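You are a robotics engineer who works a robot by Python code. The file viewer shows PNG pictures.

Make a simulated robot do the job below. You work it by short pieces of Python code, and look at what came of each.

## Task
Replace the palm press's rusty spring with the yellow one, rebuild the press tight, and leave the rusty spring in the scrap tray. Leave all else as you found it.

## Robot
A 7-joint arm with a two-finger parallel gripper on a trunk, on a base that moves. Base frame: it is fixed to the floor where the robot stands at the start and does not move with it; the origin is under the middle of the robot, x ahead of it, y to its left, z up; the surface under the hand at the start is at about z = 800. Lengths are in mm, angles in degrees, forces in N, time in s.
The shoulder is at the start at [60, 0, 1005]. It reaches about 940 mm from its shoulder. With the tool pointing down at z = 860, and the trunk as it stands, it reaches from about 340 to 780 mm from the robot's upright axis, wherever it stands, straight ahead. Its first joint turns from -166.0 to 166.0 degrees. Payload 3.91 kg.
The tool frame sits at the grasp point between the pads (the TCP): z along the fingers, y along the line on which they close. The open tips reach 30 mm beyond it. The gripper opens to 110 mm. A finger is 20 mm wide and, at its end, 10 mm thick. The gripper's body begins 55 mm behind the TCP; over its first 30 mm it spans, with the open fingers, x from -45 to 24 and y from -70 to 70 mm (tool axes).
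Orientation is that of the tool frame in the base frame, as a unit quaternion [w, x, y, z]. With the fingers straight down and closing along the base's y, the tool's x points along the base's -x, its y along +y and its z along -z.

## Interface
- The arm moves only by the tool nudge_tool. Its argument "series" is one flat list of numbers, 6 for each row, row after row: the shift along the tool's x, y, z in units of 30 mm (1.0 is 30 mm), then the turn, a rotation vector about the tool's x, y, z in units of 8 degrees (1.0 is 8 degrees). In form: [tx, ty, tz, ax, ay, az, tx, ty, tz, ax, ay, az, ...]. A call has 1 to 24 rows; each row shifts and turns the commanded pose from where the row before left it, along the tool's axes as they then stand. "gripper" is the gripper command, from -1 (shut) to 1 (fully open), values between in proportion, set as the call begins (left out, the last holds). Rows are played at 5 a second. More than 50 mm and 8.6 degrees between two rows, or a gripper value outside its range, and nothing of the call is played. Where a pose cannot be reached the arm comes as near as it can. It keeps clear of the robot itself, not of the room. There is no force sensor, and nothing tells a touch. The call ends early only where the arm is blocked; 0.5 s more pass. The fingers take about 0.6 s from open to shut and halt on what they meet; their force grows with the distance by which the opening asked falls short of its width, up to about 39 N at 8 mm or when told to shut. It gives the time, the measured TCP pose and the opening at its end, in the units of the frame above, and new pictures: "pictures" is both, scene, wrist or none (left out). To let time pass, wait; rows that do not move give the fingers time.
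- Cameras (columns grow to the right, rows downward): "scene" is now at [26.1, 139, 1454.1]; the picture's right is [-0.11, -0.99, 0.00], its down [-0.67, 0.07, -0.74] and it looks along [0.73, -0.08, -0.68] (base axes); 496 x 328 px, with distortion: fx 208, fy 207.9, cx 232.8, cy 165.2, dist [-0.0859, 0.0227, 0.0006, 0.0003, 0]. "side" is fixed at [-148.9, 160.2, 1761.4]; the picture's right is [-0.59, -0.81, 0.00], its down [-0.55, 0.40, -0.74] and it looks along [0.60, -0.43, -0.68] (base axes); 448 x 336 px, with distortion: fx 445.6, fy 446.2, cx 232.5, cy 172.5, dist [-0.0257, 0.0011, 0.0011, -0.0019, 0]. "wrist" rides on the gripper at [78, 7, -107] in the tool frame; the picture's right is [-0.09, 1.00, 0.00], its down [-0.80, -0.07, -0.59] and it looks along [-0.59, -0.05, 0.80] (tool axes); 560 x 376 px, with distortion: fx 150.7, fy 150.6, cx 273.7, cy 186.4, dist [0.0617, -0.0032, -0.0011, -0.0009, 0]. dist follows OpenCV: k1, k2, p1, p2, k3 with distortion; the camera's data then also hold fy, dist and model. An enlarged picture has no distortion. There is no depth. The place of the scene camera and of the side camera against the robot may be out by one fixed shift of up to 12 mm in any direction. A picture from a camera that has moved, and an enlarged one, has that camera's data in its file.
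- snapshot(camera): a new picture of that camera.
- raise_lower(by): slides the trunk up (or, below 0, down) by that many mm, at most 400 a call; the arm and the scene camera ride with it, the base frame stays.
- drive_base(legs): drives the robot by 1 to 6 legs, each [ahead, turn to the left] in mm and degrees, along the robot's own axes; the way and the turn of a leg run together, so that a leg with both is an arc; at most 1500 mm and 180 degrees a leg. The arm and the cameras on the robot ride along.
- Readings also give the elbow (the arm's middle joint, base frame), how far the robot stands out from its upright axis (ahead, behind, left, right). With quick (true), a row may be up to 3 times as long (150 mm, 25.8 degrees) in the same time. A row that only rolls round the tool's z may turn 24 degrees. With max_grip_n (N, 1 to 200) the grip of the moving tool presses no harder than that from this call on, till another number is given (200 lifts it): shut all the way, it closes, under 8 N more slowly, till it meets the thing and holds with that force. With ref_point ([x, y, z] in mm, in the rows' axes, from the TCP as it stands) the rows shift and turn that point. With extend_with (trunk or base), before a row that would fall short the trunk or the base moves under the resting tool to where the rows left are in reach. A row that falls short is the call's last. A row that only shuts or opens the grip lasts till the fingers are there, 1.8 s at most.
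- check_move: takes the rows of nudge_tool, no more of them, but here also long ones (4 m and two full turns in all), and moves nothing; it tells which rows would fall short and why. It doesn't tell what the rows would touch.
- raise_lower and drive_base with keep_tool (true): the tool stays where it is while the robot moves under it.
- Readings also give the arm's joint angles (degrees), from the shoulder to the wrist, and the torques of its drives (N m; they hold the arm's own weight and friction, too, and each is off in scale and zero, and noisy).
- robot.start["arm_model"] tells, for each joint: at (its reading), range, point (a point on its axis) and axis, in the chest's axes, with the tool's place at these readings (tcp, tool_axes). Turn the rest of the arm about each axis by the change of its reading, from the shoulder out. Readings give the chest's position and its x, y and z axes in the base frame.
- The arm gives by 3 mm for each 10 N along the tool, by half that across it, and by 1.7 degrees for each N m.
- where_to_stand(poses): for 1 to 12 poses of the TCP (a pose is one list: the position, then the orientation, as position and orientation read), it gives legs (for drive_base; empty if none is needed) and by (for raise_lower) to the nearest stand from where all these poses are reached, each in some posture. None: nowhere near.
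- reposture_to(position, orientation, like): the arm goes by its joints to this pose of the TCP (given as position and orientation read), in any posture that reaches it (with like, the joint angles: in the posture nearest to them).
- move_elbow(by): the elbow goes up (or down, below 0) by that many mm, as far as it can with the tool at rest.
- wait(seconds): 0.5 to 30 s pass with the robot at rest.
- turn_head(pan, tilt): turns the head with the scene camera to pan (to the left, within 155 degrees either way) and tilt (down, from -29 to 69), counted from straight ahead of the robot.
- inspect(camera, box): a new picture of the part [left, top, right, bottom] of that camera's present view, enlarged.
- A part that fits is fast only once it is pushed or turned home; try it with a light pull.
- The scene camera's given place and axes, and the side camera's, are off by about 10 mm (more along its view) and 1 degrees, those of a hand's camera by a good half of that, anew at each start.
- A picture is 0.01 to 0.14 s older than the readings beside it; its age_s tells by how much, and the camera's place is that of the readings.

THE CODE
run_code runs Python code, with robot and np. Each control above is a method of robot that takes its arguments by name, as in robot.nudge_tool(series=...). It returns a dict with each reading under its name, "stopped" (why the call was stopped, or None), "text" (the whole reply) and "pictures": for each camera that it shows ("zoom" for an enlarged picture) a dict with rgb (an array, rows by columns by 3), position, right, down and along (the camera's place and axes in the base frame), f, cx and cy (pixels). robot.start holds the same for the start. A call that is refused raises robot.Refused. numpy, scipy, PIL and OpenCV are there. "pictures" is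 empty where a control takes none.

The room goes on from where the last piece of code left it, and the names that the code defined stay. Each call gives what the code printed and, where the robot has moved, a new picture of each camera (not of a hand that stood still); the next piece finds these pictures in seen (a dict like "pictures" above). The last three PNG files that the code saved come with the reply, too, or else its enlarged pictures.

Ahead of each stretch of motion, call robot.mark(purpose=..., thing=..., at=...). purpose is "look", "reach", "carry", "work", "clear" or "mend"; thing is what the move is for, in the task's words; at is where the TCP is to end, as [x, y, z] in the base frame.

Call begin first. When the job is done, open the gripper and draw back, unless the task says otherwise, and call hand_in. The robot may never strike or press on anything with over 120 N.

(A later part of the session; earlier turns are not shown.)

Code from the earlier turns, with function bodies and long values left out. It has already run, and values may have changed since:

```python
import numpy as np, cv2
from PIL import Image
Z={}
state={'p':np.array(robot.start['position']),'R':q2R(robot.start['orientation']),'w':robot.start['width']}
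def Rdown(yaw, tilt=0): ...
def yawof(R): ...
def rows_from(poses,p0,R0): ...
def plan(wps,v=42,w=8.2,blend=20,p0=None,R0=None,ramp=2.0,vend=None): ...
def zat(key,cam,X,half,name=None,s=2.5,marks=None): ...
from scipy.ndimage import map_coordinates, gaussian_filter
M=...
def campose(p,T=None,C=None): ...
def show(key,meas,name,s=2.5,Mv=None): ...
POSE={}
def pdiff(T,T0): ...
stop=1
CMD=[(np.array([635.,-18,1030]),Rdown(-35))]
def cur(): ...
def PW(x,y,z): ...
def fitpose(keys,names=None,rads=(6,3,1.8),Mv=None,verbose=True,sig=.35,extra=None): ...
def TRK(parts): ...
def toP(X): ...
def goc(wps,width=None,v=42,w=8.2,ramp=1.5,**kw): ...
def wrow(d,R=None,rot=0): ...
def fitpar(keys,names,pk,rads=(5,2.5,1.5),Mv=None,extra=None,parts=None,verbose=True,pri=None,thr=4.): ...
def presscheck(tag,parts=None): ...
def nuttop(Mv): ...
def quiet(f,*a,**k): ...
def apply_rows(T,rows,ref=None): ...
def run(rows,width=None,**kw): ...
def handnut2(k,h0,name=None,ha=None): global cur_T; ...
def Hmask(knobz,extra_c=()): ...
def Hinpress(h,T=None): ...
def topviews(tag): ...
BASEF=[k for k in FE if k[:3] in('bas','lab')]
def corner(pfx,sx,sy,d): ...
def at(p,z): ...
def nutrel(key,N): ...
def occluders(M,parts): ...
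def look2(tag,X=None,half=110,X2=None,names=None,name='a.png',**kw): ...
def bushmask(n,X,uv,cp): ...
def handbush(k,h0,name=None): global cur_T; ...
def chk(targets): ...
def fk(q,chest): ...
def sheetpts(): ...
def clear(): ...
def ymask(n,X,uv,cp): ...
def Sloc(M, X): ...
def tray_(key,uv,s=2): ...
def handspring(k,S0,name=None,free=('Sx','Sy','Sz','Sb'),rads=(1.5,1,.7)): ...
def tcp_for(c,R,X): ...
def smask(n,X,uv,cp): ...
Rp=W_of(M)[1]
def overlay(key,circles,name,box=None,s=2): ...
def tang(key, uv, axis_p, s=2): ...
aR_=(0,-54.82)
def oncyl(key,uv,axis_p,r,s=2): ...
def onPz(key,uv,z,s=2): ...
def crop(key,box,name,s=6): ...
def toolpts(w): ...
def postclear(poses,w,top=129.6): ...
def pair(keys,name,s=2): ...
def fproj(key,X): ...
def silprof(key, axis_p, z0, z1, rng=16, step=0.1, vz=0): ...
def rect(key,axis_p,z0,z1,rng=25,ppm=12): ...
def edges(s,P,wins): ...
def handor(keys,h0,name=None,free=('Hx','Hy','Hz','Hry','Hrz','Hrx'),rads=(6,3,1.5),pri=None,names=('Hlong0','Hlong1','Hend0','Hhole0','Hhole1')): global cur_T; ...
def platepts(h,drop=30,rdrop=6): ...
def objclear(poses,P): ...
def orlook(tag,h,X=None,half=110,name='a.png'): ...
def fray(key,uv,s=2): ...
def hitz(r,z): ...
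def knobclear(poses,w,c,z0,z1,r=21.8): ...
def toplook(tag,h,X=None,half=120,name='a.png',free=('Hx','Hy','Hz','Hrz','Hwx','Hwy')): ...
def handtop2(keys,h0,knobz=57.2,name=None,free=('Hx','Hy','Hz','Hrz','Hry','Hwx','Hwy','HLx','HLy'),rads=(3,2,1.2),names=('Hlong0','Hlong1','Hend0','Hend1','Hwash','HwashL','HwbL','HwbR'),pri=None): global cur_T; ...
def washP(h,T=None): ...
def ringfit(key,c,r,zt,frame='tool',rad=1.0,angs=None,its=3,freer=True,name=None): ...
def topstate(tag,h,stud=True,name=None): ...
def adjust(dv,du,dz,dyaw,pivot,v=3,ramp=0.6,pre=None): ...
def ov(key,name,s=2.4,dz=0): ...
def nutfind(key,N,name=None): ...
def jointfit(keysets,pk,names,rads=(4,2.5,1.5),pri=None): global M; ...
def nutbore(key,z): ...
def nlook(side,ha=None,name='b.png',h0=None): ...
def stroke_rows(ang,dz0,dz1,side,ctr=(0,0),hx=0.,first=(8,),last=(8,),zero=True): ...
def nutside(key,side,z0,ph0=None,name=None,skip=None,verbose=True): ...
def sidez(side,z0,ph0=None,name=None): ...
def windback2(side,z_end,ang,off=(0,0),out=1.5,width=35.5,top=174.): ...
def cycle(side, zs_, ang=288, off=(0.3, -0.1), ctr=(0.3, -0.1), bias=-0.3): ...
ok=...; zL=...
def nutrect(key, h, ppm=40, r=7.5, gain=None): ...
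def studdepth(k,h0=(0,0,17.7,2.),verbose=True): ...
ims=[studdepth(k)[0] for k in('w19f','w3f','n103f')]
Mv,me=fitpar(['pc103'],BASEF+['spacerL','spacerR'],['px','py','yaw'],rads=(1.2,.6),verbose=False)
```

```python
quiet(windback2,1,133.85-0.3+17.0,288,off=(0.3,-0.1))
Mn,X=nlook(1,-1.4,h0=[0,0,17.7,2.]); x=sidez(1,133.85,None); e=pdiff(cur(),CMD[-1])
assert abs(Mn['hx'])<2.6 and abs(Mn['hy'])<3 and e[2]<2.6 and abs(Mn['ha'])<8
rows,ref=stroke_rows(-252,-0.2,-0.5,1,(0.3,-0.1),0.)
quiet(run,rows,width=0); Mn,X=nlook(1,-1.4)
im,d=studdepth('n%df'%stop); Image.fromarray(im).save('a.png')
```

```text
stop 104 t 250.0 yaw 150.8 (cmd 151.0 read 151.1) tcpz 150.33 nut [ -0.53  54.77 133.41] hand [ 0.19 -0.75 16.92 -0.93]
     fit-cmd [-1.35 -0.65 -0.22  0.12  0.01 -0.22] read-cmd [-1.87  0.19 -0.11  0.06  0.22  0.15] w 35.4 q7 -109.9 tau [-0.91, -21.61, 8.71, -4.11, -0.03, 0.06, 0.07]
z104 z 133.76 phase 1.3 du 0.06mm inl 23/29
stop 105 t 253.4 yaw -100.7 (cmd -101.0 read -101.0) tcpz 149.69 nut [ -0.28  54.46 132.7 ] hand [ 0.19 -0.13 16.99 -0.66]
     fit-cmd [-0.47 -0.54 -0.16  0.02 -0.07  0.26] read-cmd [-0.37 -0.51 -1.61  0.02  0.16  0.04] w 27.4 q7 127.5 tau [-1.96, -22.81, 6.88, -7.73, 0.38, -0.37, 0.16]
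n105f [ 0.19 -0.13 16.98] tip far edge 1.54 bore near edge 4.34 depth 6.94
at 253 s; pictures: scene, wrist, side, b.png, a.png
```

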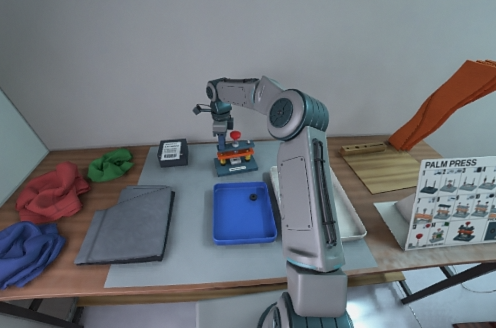

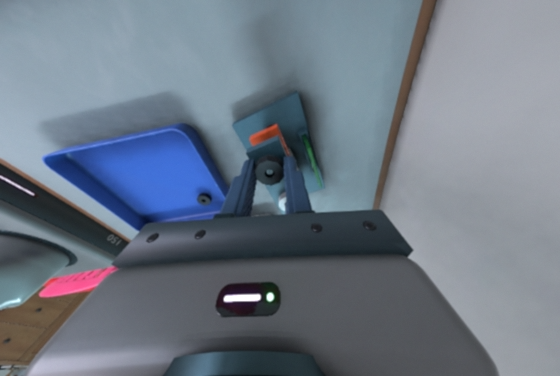

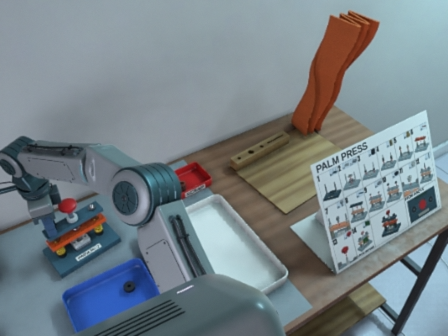

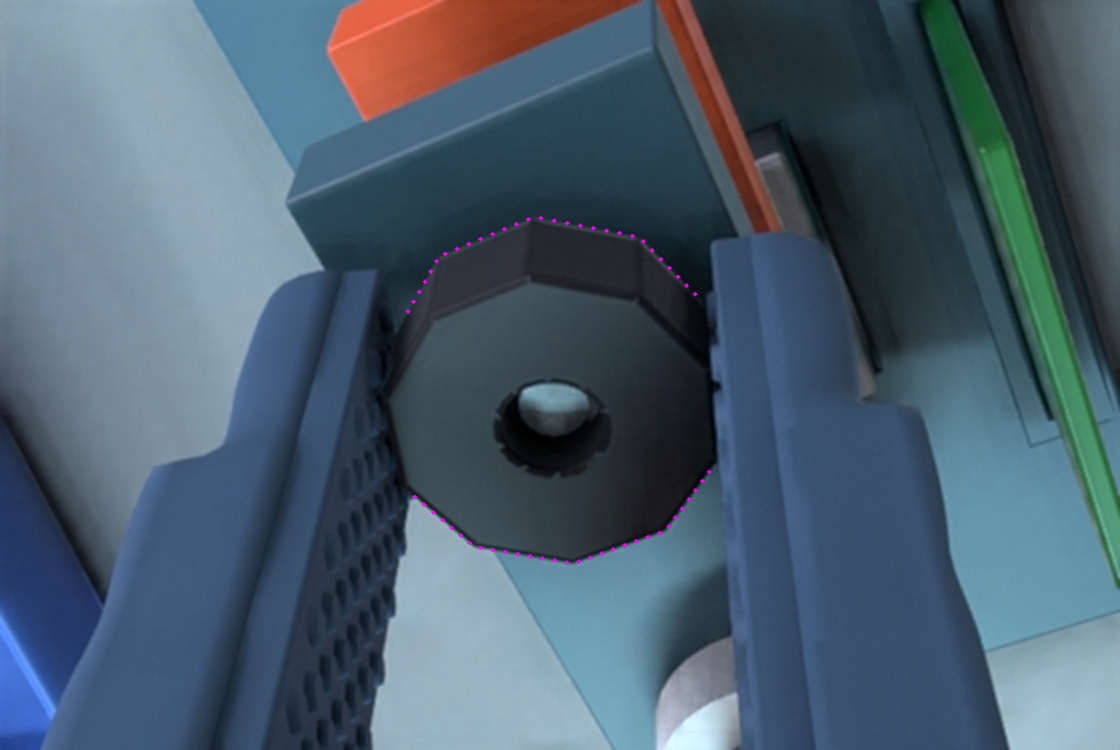

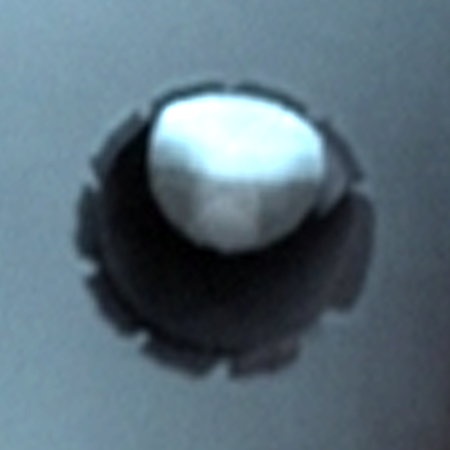

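```python
def tstep(a):
    r=quiet(run,[[0,0,0,0,0,a/8]])
    lag=(yawof(state['R'])-yawof(CMD[-1][1])+180)%360-180
    print('t',r['clock'],'cmd %.1f lag %.2f'%(yawof(CMD[-1][1]),lag),'w',r['width'],'q7',r['joint angles'][6],'tau',r['joint torques'],r['stopped'])
    return lag,r['joint torques'][6],r['width']
for i in range(4):
    lag,t7,w=tstep(9)
    if abs(t7-.1)>.2 or lag>.8: break
Mn,X=nlook(1,-1.4)
im,d=studdepth('n%df'%stop); Image.fromarray(im).save('a.png')
```

```text
t 254.0 cmd -110.0 lag -0.04 w 27.4 q7 135.7 tau [-1.95, -22.98, 6.62, -9.11, 0.24, -0.9, 0.07] None
t 254.5 cmd -119.0 lag 0.18 w 27.4 q7 143.5 tau [-1.96, -23.24, 6.33, -7.83, 0.42, -0.39, 0.1] None
t 255.0 cmd -128.0 lag 0.46 w 27.4 q7 152.2 tau [-1.79, -22.83, 6.3, -8.28, 0.38, -0.33, 0.18] None
t 255.5 cmd -137.0 lag 0.18 w 27.4 q7 160.3 tau [-0.66, -24.01, 5.24, -9.05, 0.01, -0.98, 0.11] None
stop 109 t 255.5 yaw -136.9 (cmd -137.0 read -136.8) tcpz 149.86 nut [ -0.12  54.4  132.94] hand [ 0.23 -0.12 16.91 -0.6 ]
     fit-cmd [-0.41 -0.61  0.01 -0.02  0.21  0.08] read-cmd [-0.67 -0.41 -1.81  0.02  0.26  0.18] w 27.4 q7 160.3 tau [-0.66, -24.01, 5.24, -9.05, 0.01, -0.98, 0.11]
n109f [ 0.23 -0.12 16.92] tip far edge -0.84 bore near edge 4.32 depth 3.28
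at 255 s; pictures: scene, wrist, side, b.png, a.png
```

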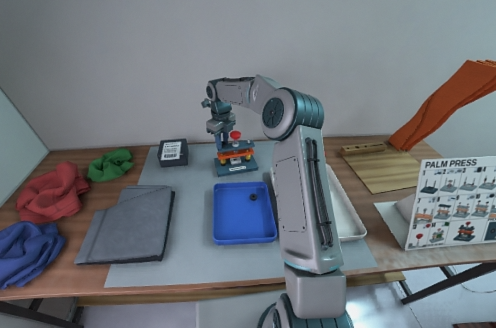

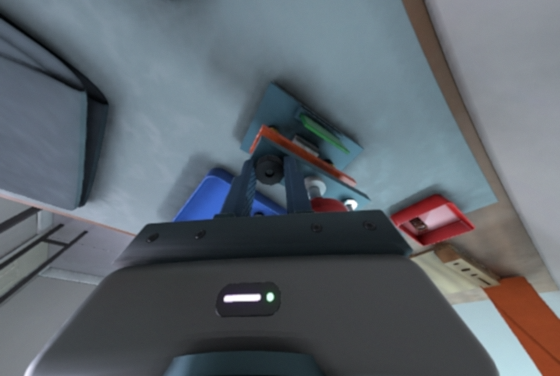

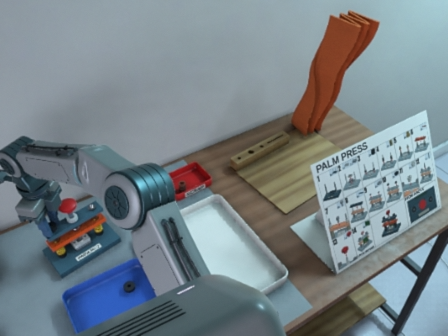

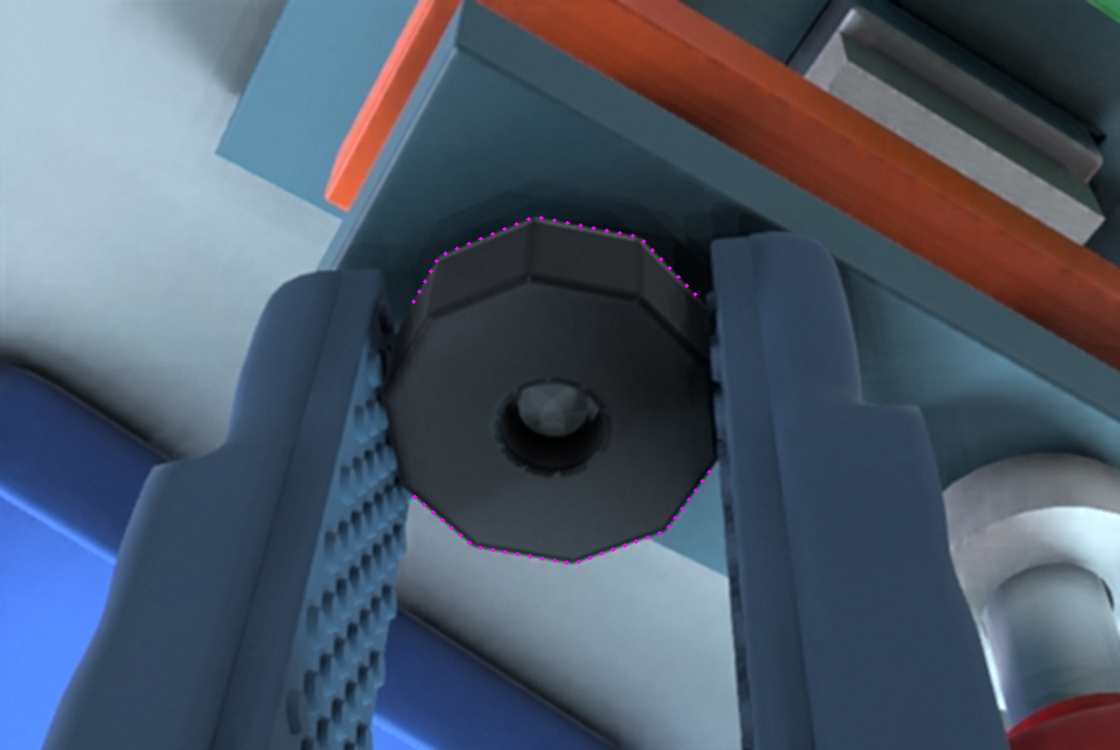

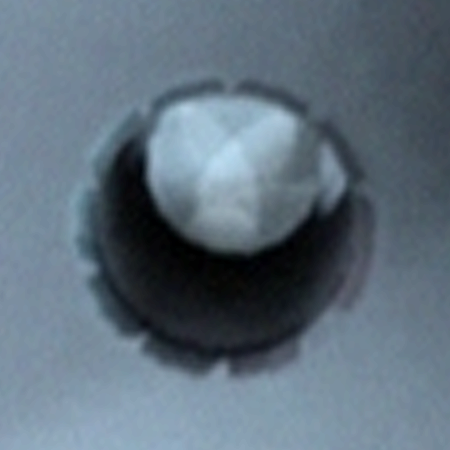

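```python
rows=[np.zeros(6),wrow(Rp@np.array([0,0.1,0]),rot=8)]+[np.array([0,0,0,0,0,-a/8]) for a in(23,23,18)]
quiet(run,rows,width=35.5)
Mn,X=nlook(1,-1.,h0=[0,0,17.,2.])
assert abs(Mn['ha'])<8
quiet(run,[[0]*6],width=0)
for i in range(8):
    lag,t7,w=tstep(8)
    if abs(t7-.1)>.2 or lag>.9: break
Mn,X=nlook(1,-1.)
im,d=studdepth('n%df'%stop); Image.fromarray(im).save('a.png')
```

```text
stop 110 t 257.2 yaw -64.9 (cmd -65.0 read -64.6) tcpz 149.24 nut [  0.17  54.07 131.71] hand [-1.94 -0.6  17.53 -0.33]
     fit-cmd [-0.37  1.24 -0.61  0.03 -0.21  0.08] read-cmd [-0.16  1.29 -0.41 -0.1   0.06  0.42] w 35.2 q7 94.3 tau [0.01, -21.07, 5.57, -7.16, -0.02, 0.18, 0.15]
t 258.7 cmd -73.0 lag 0.50 w 27.4 q7 101.3 tau [-0.71, -22.76, 6.25, -8.24, -0.05, 0.21, 0.21] None
t 259.3 cmd -81.0 lag 0.98 w 27.4 q7 108.2 tau [-0.34, -24.55, 6.08, -8.68, -0.02, -0.12, 0.37] None
stop 113 t 259.3 yaw -80.3 (cmd -81.0 read -80.0) tcpz 149.28 nut [  0.17  54.14 131.84] hand [-1.16 -0.13 17.44 -0.39]
     fit-cmd [-0.09  0.46 -0.57  0.05  0.07  0.68] read-cmd [-0.86  1.29 -0.41 -0.09  0.07  0.98] w 27.4 q7 108.2 tau [-0.34, -24.55, 6.08, -8.68, -0.02, -0.12, 0.37]
n113f [-1.16 -0.13 17.44] tip far edge -0.86 bore near edge 4.38 depth 3.21
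at 259 s; pictures: scene, wrist, side, b.png, a.png
```

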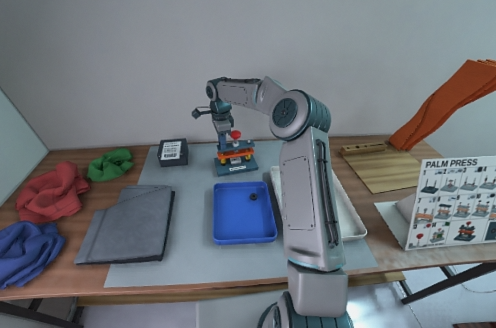

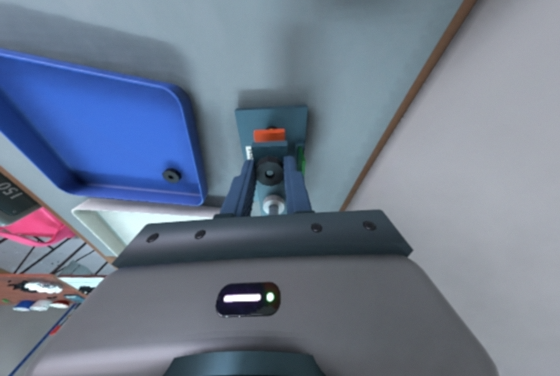

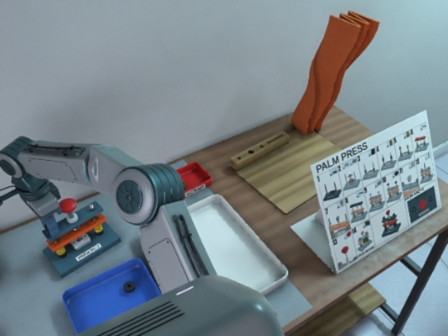

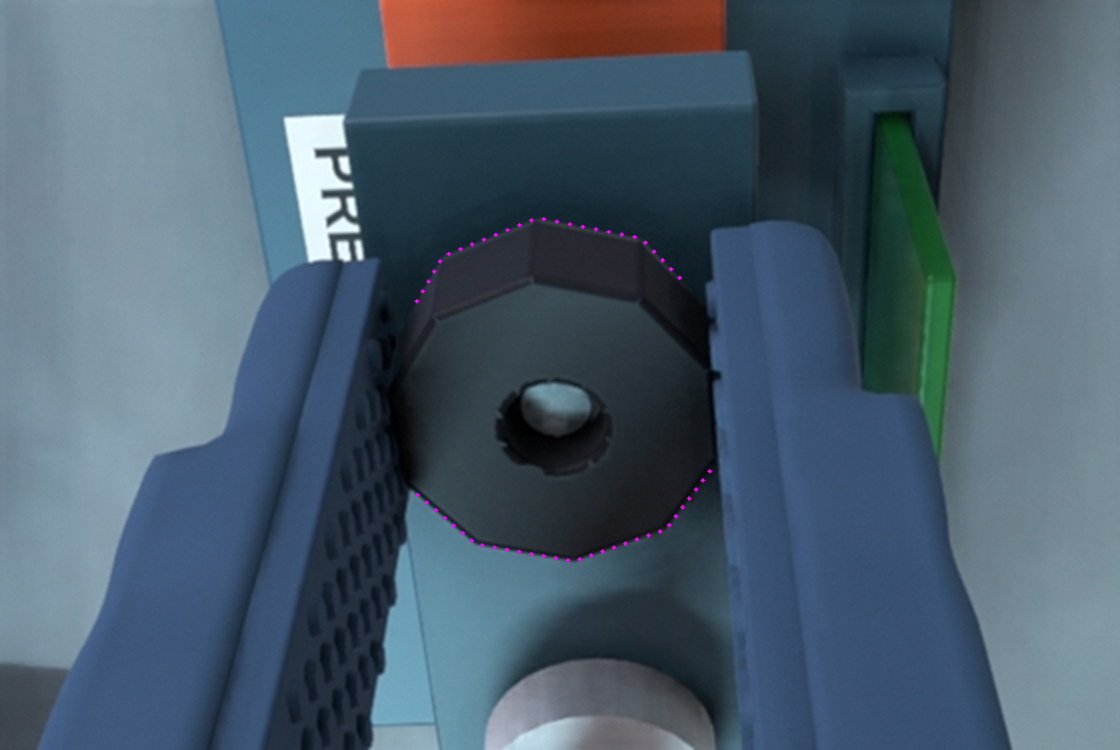

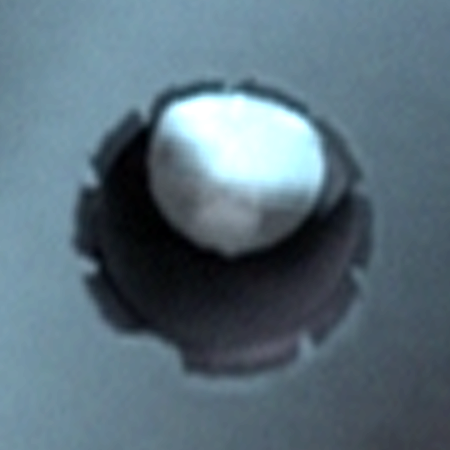

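```python
def pressyaw():
    k='pc%d'%stop; zat(k,'side',PW(0,0,60),45)
    Mv,me=fitpar([k],BASEF+['spacerL','spacerR'],['px','py','yaw'],rads=(3,1.2,.6),verbose=False); d=np.round([Mv[q]-M[q] for q in('px','py','yaw')],2); print('    press moved',d); return d
d0=pressyaw()
for i in range(5):
    lag,t7,w=tstep(6); d=pressyaw()
    if t7>.85 or abs(d[2]-d0[2])>.5 or w>27.9: break
Mn,X=nlook(1,-1.)
```

```text
press moved [-0.4   0.1   0.09]
t 259.9 cmd -87.0 lag 0.32 w 26.9 q7 114.6 tau [-0.67, -25.43, 5.68, -9.81, -0.17, -0.77, 0.17] None
    press moved [-0.4   0.1   0.09]
t 260.4 cmd -93.0 lag 0.57 w 26.0 q7 119.8 tau [-1.16, -23.24, 6.14, -8.95, 0.0, -0.77, 0.38] None
    press moved [-0.4   0.11  0.09]
t 260.9 cmd -99.0 lag 0.72 w 25.8 q7 125.1 tau [-0.53, -23.26, 5.66, -9.42, -0.06, -0.54, 0.44] None
    press moved [-0.4   0.11  0.09]
t 261.5 cmd -105.0 lag 0.94 w 26.1 q7 130.2 tau [-1.15, -23.76, 6.38, -10.24, 0.09, -1.18, 0.58] None
    press moved [-0.4   0.1   0.08]
t 262.0 cmd -111.0 lag 1.30 w 26.1 q7 135.2 tau [-0.74, -24.51, 5.47, -9.64, 0.07, -1.15, 0.67] None
    press moved [-0.4   0.11  0.09]
stop 118 t 262.0 yaw -109.9 (cmd -111.0 read -109.7) tcpz 150.89 nut [ -0.23  54.71 133.08] hand [ -0.78  -0.15  17.8  -13.68]
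     fit-cmd [-0.1   0.58  1.04 -0.22  0.    1.1 ] read-cmd [-1.16  0.19  0.89 -0.13  0.19  1.3 ] w 26.1 q7 135.2 tau [-0.74, -24.51, 5.47, -9.64, 0.07, -1.15, 0.67]
at 262 s; pictures: scene, wrist, side, b.png
```

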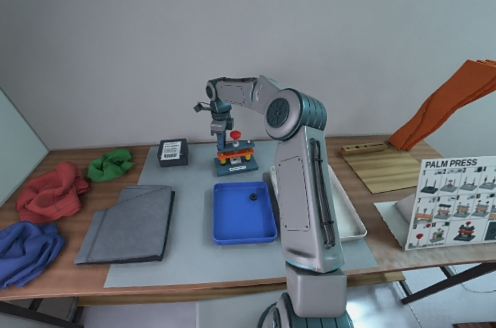

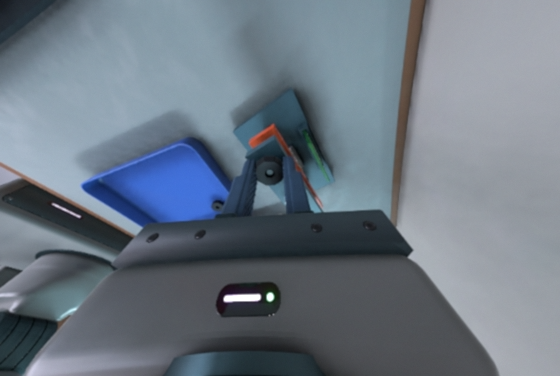

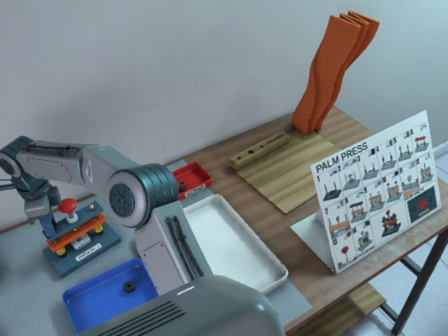

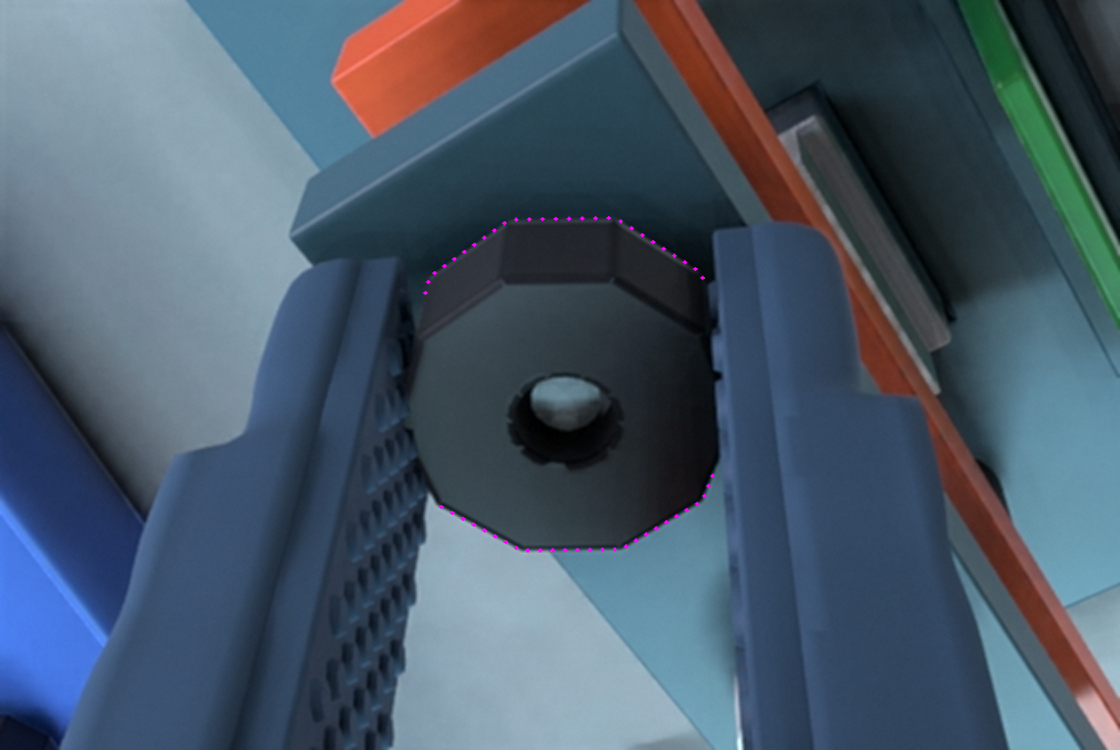

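```python
for k in('w3f','w4f','w5f','w19f','w20f'):
    if k in Z:
        Mv=quiet(handnut2,k,[-.8,0,17.5,2.]); T=POSE[Z[k]['stop']]; print(k,'yaw %.1f'%yawof(T[1]),'ha %.1f'%Mv['ha'],'w',Z[k]['w'],'nut phase %.1f'%((yawof(T[1])-Mv['ha']-M['yaw']+18)%36-18))
for k in('n109f','n110f','n113f','n118f'):
    Mv=quiet(handnut2,k,[-.8,0,17.5,2.]); T=POSE[Z[k]['stop']]; print(k,'yaw %.1f'%yawof(T[1]),'ha %.1f'%Mv['ha'],'w',Z[k]['w'],'nut angle %.1f'%((yawof(T[1])-Mv['ha']-M['yaw'])))
ims=[studdepth(k)[0] for k in('w19f','n118f')]; Image.fromarray(np.hstack(ims)).save('a.png')
for st_ in(114,115,116,117,118): 
    pass
for k in('pc113','pc114','pc115','pc116','pc117','pc118'):
    if k in Z: 
        try: nutside(k,1,132.7,None)
        except Exception as e: print(k,e)
zat('t118','side',PW(0,54.8,130),24,'b.png',2); zat('t118s','scene',PW(0,54.8,130),20,'c.png',2)
```

```text
w3f yaw -137.0 ha -0.2 w 34.0 nut phase 0.2
w4f yaw -100.9 ha -0.2 w 27.2 nut phase 0.3
w5f yaw 151.4 ha -0.3 w 27.2 nut phase 0.7
w19f yaw -136.9 ha 0.1 w 34.0 nut phase -0.0
w20f yaw 151.5 ha -0.2 w 27.7 nut phase 0.6
n109f yaw -136.9 ha -0.6 w 27.4 nut angle -143.3
n110f yaw -64.9 ha -0.3 w 35.2 nut angle -71.6
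n113f yaw -80.3 ha -0.4 w 27.4 nut angle -86.9
n118f yaw -109.9 ha -13.7 w 26.1 nut angle -103.2
w19f [-1.45  0.09 16.91] tip far edge -0.86 bore near edge 4.36 depth 3.18
n118f [-0.78 -0.15 17.81] tip far edge -0.96 bore near edge 4.36 depth 3.08
pc113 z 132.91 phase 21.2 du 0.16mm inl 12/12
pc114 z 133.26 phase 20.2 du 0.29mm inl 10/10
pc115 z 132.58 phase 21.6 du -0.08mm inl 13/18
pc116 z 133.43 phase 18.3 du -0.84mm inl 9/16
pc117 z 134.37 phase 19.8 du -1.44mm inl 8/13
pc118 z 132.90 phase 5.9 du -0.05mm inl 10/13
at 262 s; pictures: a.png, b.png, c.png
```

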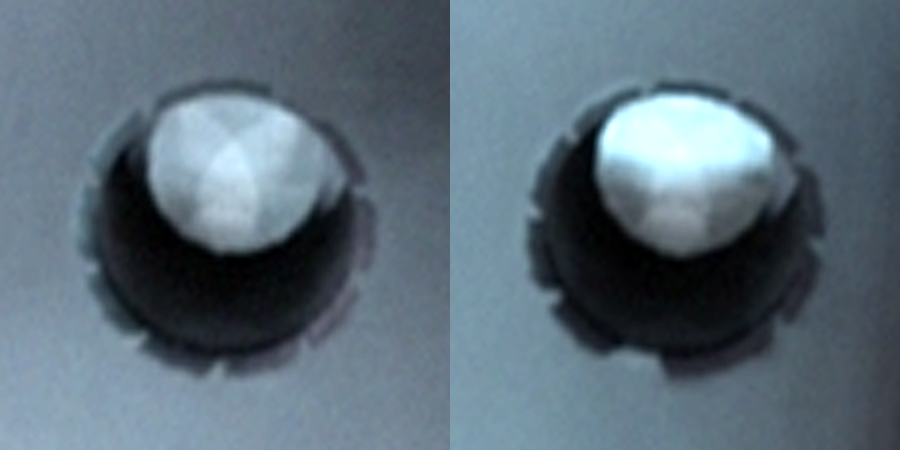

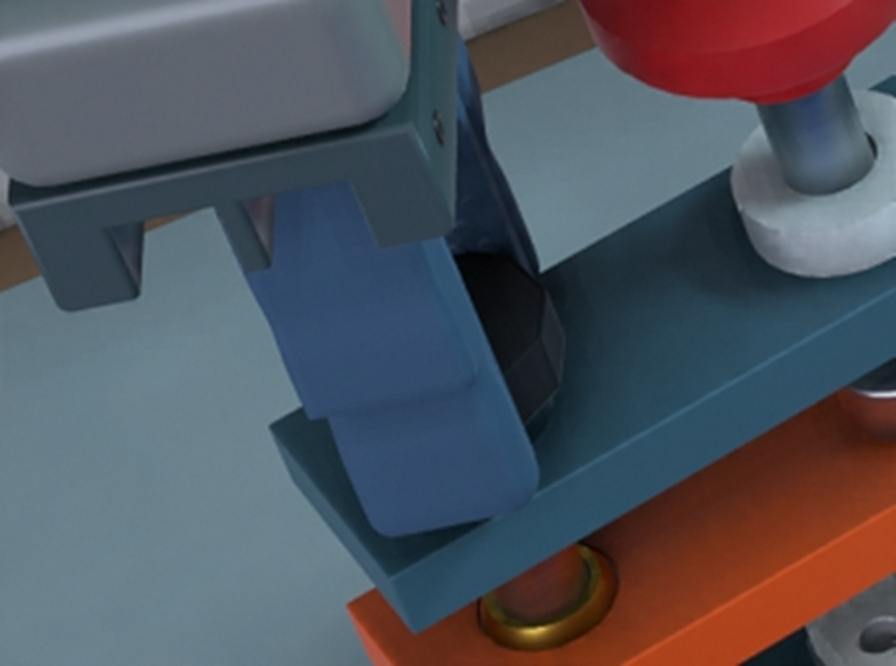

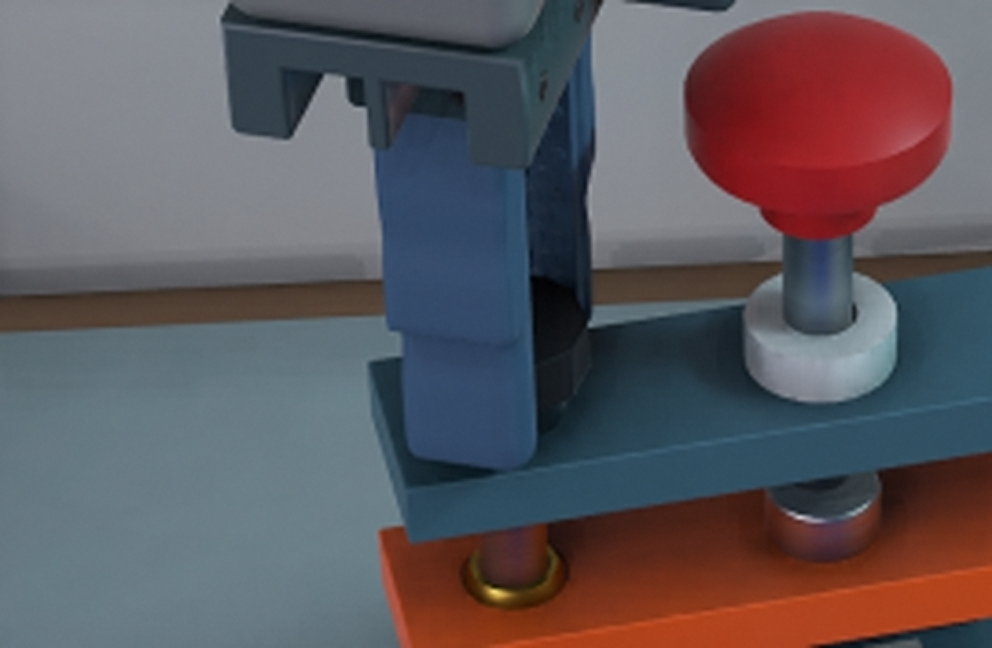

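```python
def nutangle(side,ha):
    Mn,X=quiet(nlook,side,ha,h0=[-.8,0,17.6,2.]); a=yawof(cur()[1])-Mn['ha']-M['yaw']; print('    nut angle %.1f ha %.1f'%(a,Mn['ha'])); return a,Mn['ha']
a0,ha=-103.2,-13.7
for i in range(3):
    lag,t7,w=tstep(6); d=pressyaw(); a,ha=nutangle(1,ha-2); da=a0-a; a0=a
    if t7>.95 or abs(d[2]-d0[2])>.4 or da<2.5: break
im,d=studdepth('n%df'%stop); Image.fromarray(im).save('a.png')
```

```text
t 262.5 cmd -117.0 lag 1.27 w 26.1 q7 140.7 tau [-0.46, -23.94, 5.36, -8.77, 0.2, -0.51, 0.77] None
    press moved [-0.4   0.11  0.08]
    nut angle -108.6 ha -14.3
t 263.1 cmd -123.0 lag 1.82 w 26.1 q7 146.4 tau [-0.34, -23.29, 4.76, -8.84, 0.2, -0.14, 0.85] None
    press moved [-0.4   0.11  0.08]
    nut angle -113.6 ha -14.8
t 263.7 cmd -129.0 lag 1.57 w 26.0 q7 151.8 tau [0.22, -23.75, 4.58, -9.54, 0.1, -0.67, 0.98] None
    press moved [-0.4   0.11  0.08]
    nut angle -118.7 ha -15.8
n121f [-1.03 -0.12 17.82] tip far edge -0.90 bore near edge 4.32 depth 3.16
at 264 s; pictures: scene, wrist, side, b.png, a.png
```

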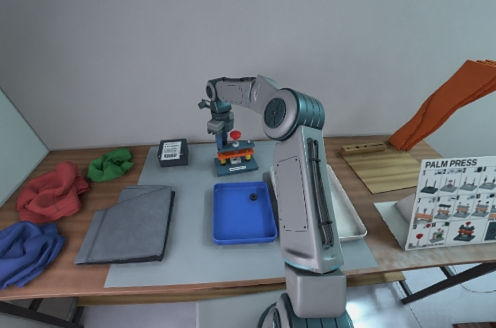

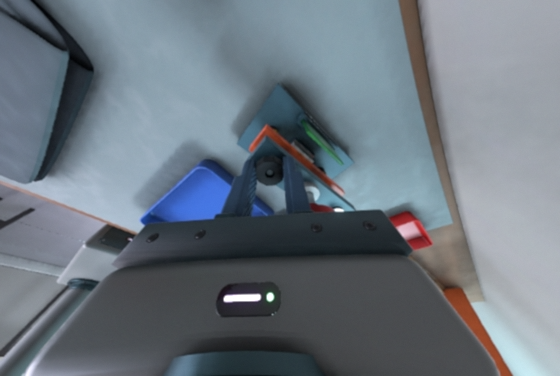

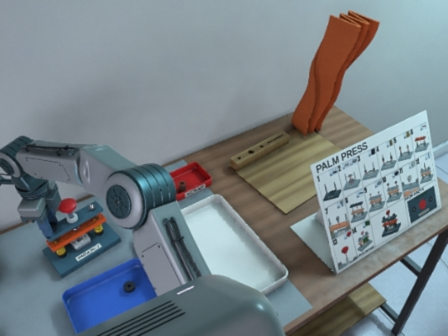

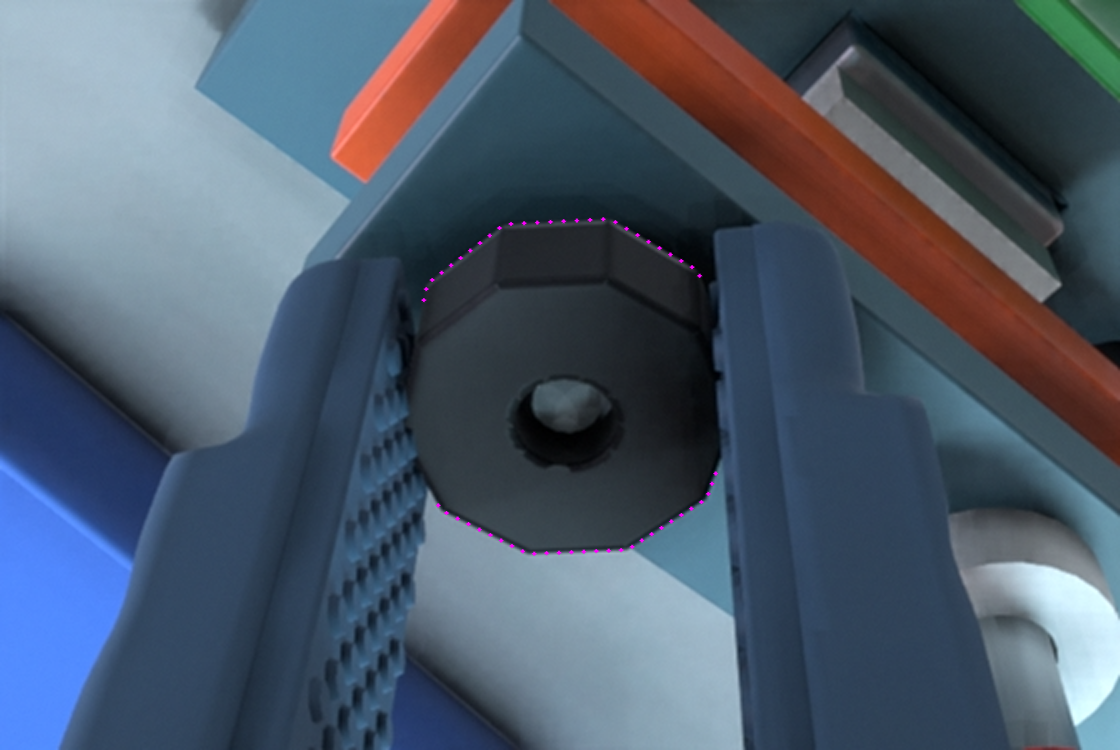

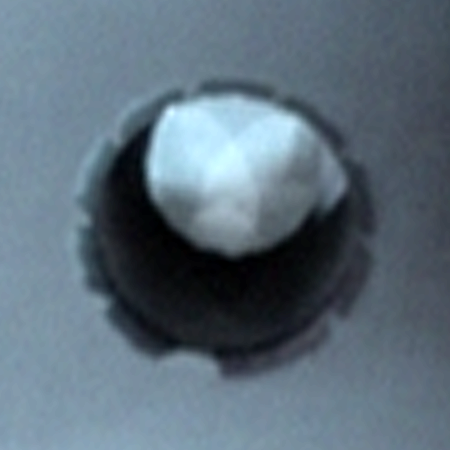

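```python
y0=yawof(CMD[-1][1])
gN2=np.array([501.6,9.8,834.6]); RN2=Rdown(8.7)
wp=[(PW(0,55.5,160),Rdown(y0+9),12),(PW(-2,57,176),Rdown(y0+22),16),(PW(-60,58,178),Rdown(y0+48),30),(at(gN2,900)+[22,12,0],Rdown(-14),42),(at(gN2,850),Rdown(6),22),(gN2,RN2,7)]
poses=plan(wp,42,8.2,p0=CMD[-1][0],R0=CMD[-1][1],ramp=1.2); print(len(poses))
print(knobclear(poses,35.5,PW(0,0,0),PW(0,0,160)[2],PW(0,0,172)[2])); print([toP(p).round(0).tolist()+[round(yawof(R))] for p,R in poses])
robot.mark(purpose='clear',thing='left nut',at=[float(x) for x in PW(-2,57,176)])
run([wrow([0,0,0.3],rot=1.5),[0]*6],width=35.5)
assert state['w']>33
robot.mark(purpose='reach',thing='right nut',at=[float(x) for x in gN2])
state['parts']={'or','top'}
goc(wp,ramp=1.2)
T=cur(); zat('v123f','wrist',T[0]+T[1]@np.array([0,0,22]),50)
Mn=handnut2('v123f',[0,0,18,1.5],'a.png',ha=0)
zat('v123s','scene',PW(0,0,90),34,'b.png',2); zat('v123d','side',PW(0,0,90),50,'c.png',2.2)
```

```text
20
[6.9, 12.0, 15.9, 15.9, 17.2, 24.3, 31.2, 36.9, 36.0, 29.4, 31.3, 42.4, 58.7, 77.0, 95.5, 111.5, 124.6, 128.4, 128.8, 129.0]
[[0.0, 55.0, 154.0, -126], [-0.0, 56.0, 163.0, -118], [-2.0, 57.0, 173.0, -109], [-15.0, 57.0, 176.0, -101], [-33.0, 58.0, 177.0, -93], [-51.0, 58.0, 178.0, -85], [-67.0, 53.0, 173.0, -77], [-81.0, 45.0, 163.0, -68], [-95.0, 36.0, 153.0, -60], [-108.0, 28.0, 143.0, -52], [-122.0, 19.0, 133.0, -44], [-136.0, 11.0, 123.0, -36], [-149.0, 3.0, 113.0, -27], [-163.0, -6.0, 103.0, -19], [-175.0, -13.0, 90.0, -11], [-184.0, -16.0, 70.0, -3], [-193.0, -20.0, 52.0, 4], [-195.0, -21.0, 41.0, 7], [-195.0, -21.0, 34.0, 8], [-195.0, -21.0, 31.0, 9]]
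t 265.0 p [685.1 109.2 954.1] yaw -127.28 zax [0. 0.] w 35.1 stop None 
   q [7.2, 48.7, 33.3, 65.9, -25.6, 72.4, 151.9] tau [0.12, -22.16, 4.6, -7.23, -0.04, 0.01, 0.14] chest [0.3, 0.3, 1003.8]
   stop 122 rows 2 read-cmd [-1.5   0.56  0.12 -0.03  0.11  0.11]
t 269.4 p [501.2  10.4 836. ] yaw 9.18 zax [0.09 0.35] w 35.1 stop None 
   q [43.9, 46.4, 58.8, 117.9, -55.0, 48.9, 38.7] tau [0.1, -15.14, 7.31, -4.08, 0.01, 0.18, 0.09] chest [0.3, -0.0, 1005.9]
   stop 123 rows 20 read-cmd [-0.3  -0.13  0.91  0.27 -0.12  0.4 ]
   nut in hand [-0.89 -0.69 19.53 -0.01] inliers 51 / 64
at 269 s; pictures: scene, wrist, side, a.png, b.png, c.png
```

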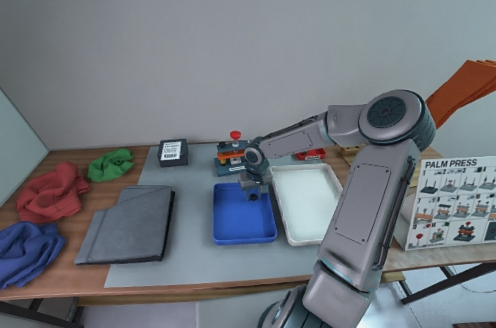

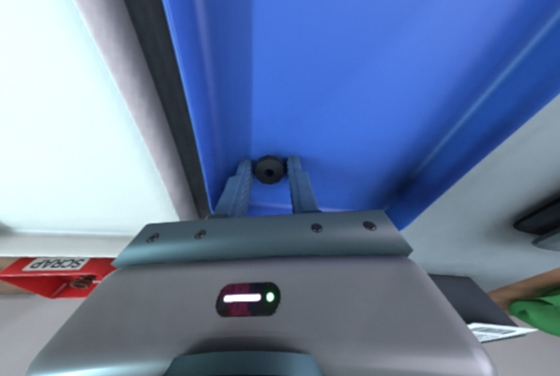

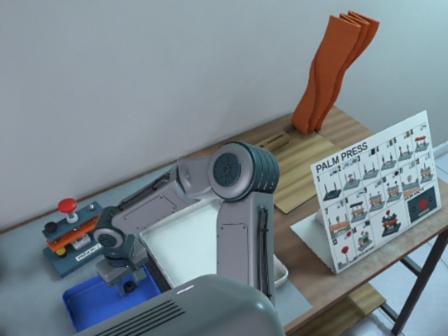

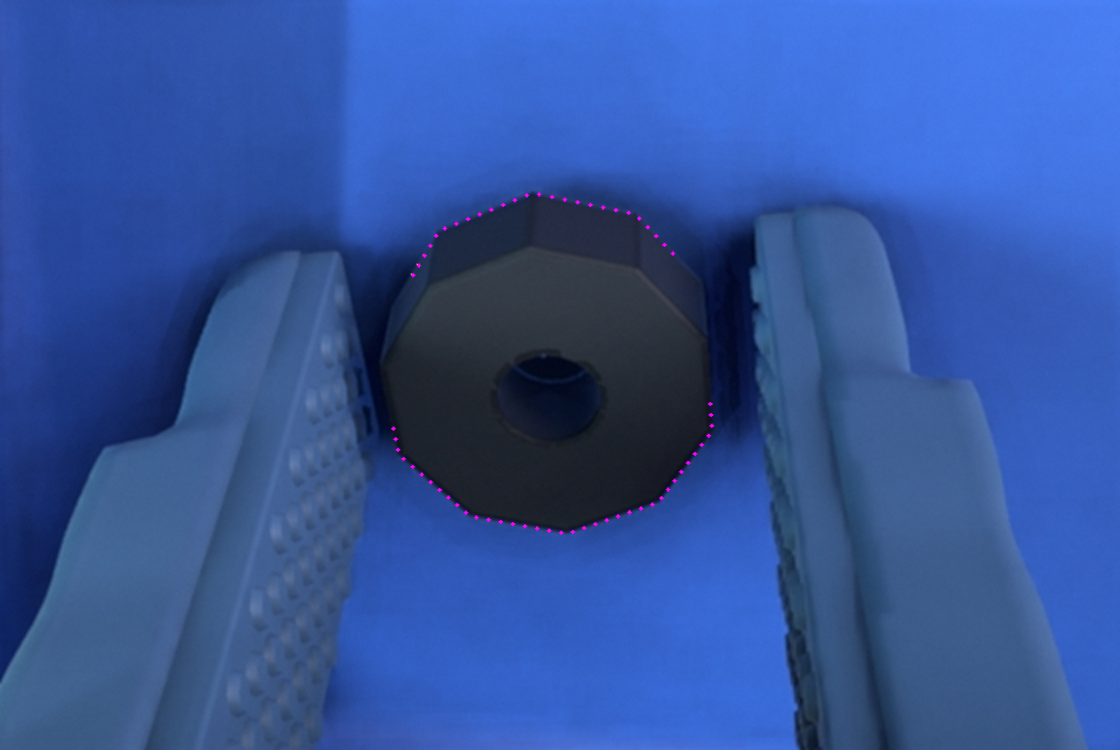

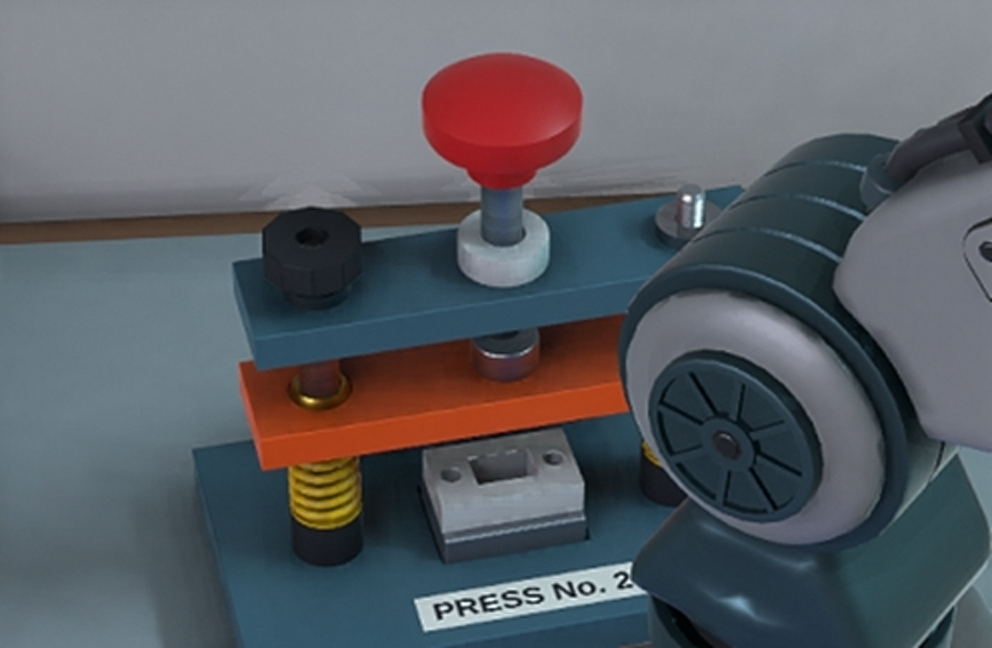

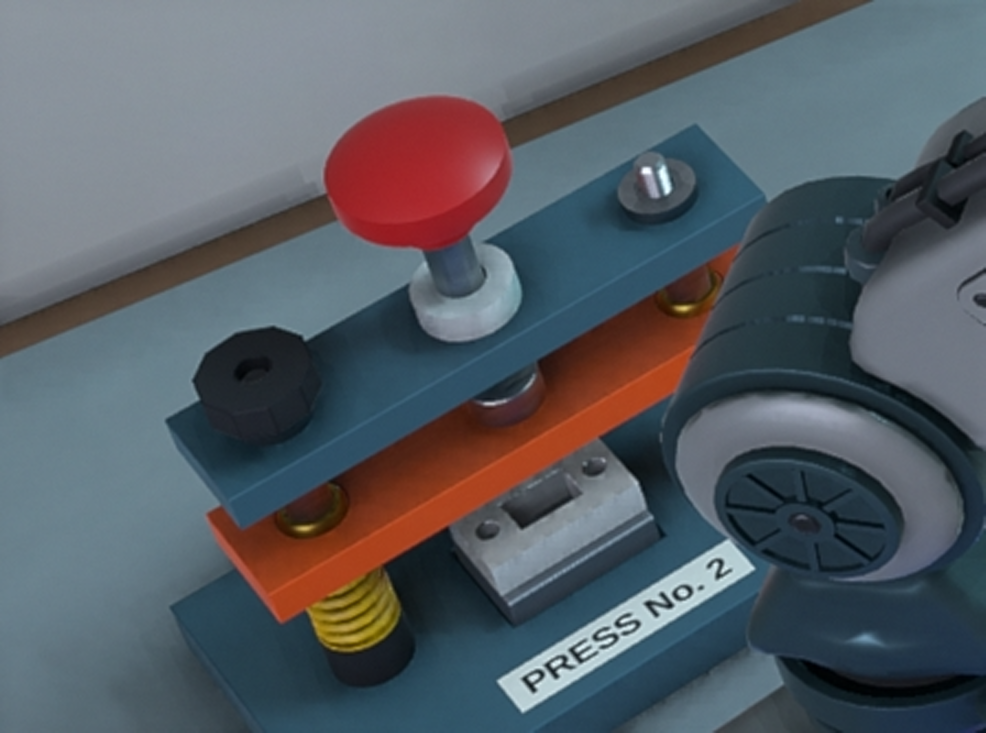

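```python
nutside('v123d',1,132.7,None)
M['px']-=0.3
quiet(run,[[-0.8/30,-0.5/30,1.2/30,0,0,0]])
quiet(run,[[0]*6],width=0,max_grip_n=200)
T=cur(); zat('v125f','wrist',T[0]+T[1]@np.array([0,0,22]),50)
Mn=handnut2('v125f',[0,0,18.2,1.],None,ha=0); print(state['w'])
assert 25.5<state['w']<28.5
hN=np.array([Mn['hx'],Mn['hy'],Mn['hz']])
R115=Rdown(115); hovN=PW(0.3,-55.3,148.0)-R115@hN
c0=CMD[-1][0].copy()
wp=[(c0+[0,0,30],Rdown(18),22),(PW(-150,-40,110),Rdown(45),42),(PW(-70,-57,172),Rdown(80),42),(hovN+Rp@np.array([-8,0,5]),Rdown(110),30),(hovN,R115,6)]
poses=plan(wp,42,8.2,p0=CMD[-1][0],R0=CMD[-1][1],ramp=1.3); print(len(poses))
print(knobclear(poses,27,PW(0,0,0),PW(0,0,150)[2],PW(0,0,172)[2])); print([toP(p).round(0).tolist() for p,R in poses])
state['held']=[((-16,16),(-15,15),(17,33))]
robot.mark(purpose='carry',thing='right nut',at=[float(x) for x in PW(0,-54.82,138)-R115@hN])
goc(wp,ramp=1.3)
Mn,X=nlook(-1,-1.,h0=list(hN)+[1.])
zat('v126s','scene',PW(0,-54.8,130),20); zat('v126d','side',PW(0,-54.8,130),24)
Image.fromarray(np.hstack([rect(k,aR_,112,160,25,12) for k in('v126s','v126d')])).save('c.png')
me=quiet(fitpose,['n126','n126f'],names=TRK({'or','top'})); show('n126',me['n126'],'a.png',2); print(nuttop(Mn).round(2))
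```

```text
v123d z 132.78 phase 25.2 du 0.17mm inl 27/29
   nut in hand [ 0.15 -0.27 18.27 -0.15] inliers 46 / 58
27.1
16
[128.4, 126.3, 114.5, 99.2, 83.5, 65.8, 49.3, 41.8, 45.7, 41.3, 30.3, 22.5, 18.8, 18.2, 18.6, 18.7]
[[-194.0, -21.0, 38.0], [-192.0, -22.0, 57.0], [-182.0, -26.0, 74.0], [-169.0, -32.0, 88.0], [-156.0, -37.0, 103.0], [-141.0, -42.0, 117.0], [-123.0, -46.0, 131.0], [-105.0, -50.0, 145.0], [-87.0, -53.0, 159.0], [-69.0, -56.0, 170.0], [-52.0, -56.0, 172.0], [-36.0, -56.0, 172.0], [-19.0, -56.0, 171.0], [-7.0, -55.0, 170.0], [-2.0, -55.0, 167.0], [-0.0, -55.0, 166.0]]
t 274.2 p [699.5   0.1 969.7] yaw 115.32 zax [-0.13  0.22] w 27.1 stop None 
   q [30.6, 65.4, 77.3, 63.0, -62.2, 90.5, -85.5] tau [-0.23, -21.6, 8.76, -3.7, -0.04, -0.01, 0.13] chest [0.8, -1.0, 1003.8]
   stop 126 rows 16 read-cmd [0.33 1.48 0.71 0.25 0.1  0.26]
stop 126 t 274.2 yaw 115.2 (cmd 115.0 read 115.3) tcpz 167.14 nut [ -0.65 -54.94 149.11] hand [ 0.17 -0.24 18.03 -0.71]
     fit-cmd [-1.01  0.21  0.87  0.22 -0.13  0.22] read-cmd [0.24 0.78 0.17 0.22 0.13 0.32] w 27.1 q7 -85.5 tau [-0.23, -21.6, 8.76, -3.7, -0.04, -0.01, 0.13]
[ -0.63 -54.92 149.06]
at 274 s; pictures: scene, wrist, side, b.png, c.png, a.png
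```

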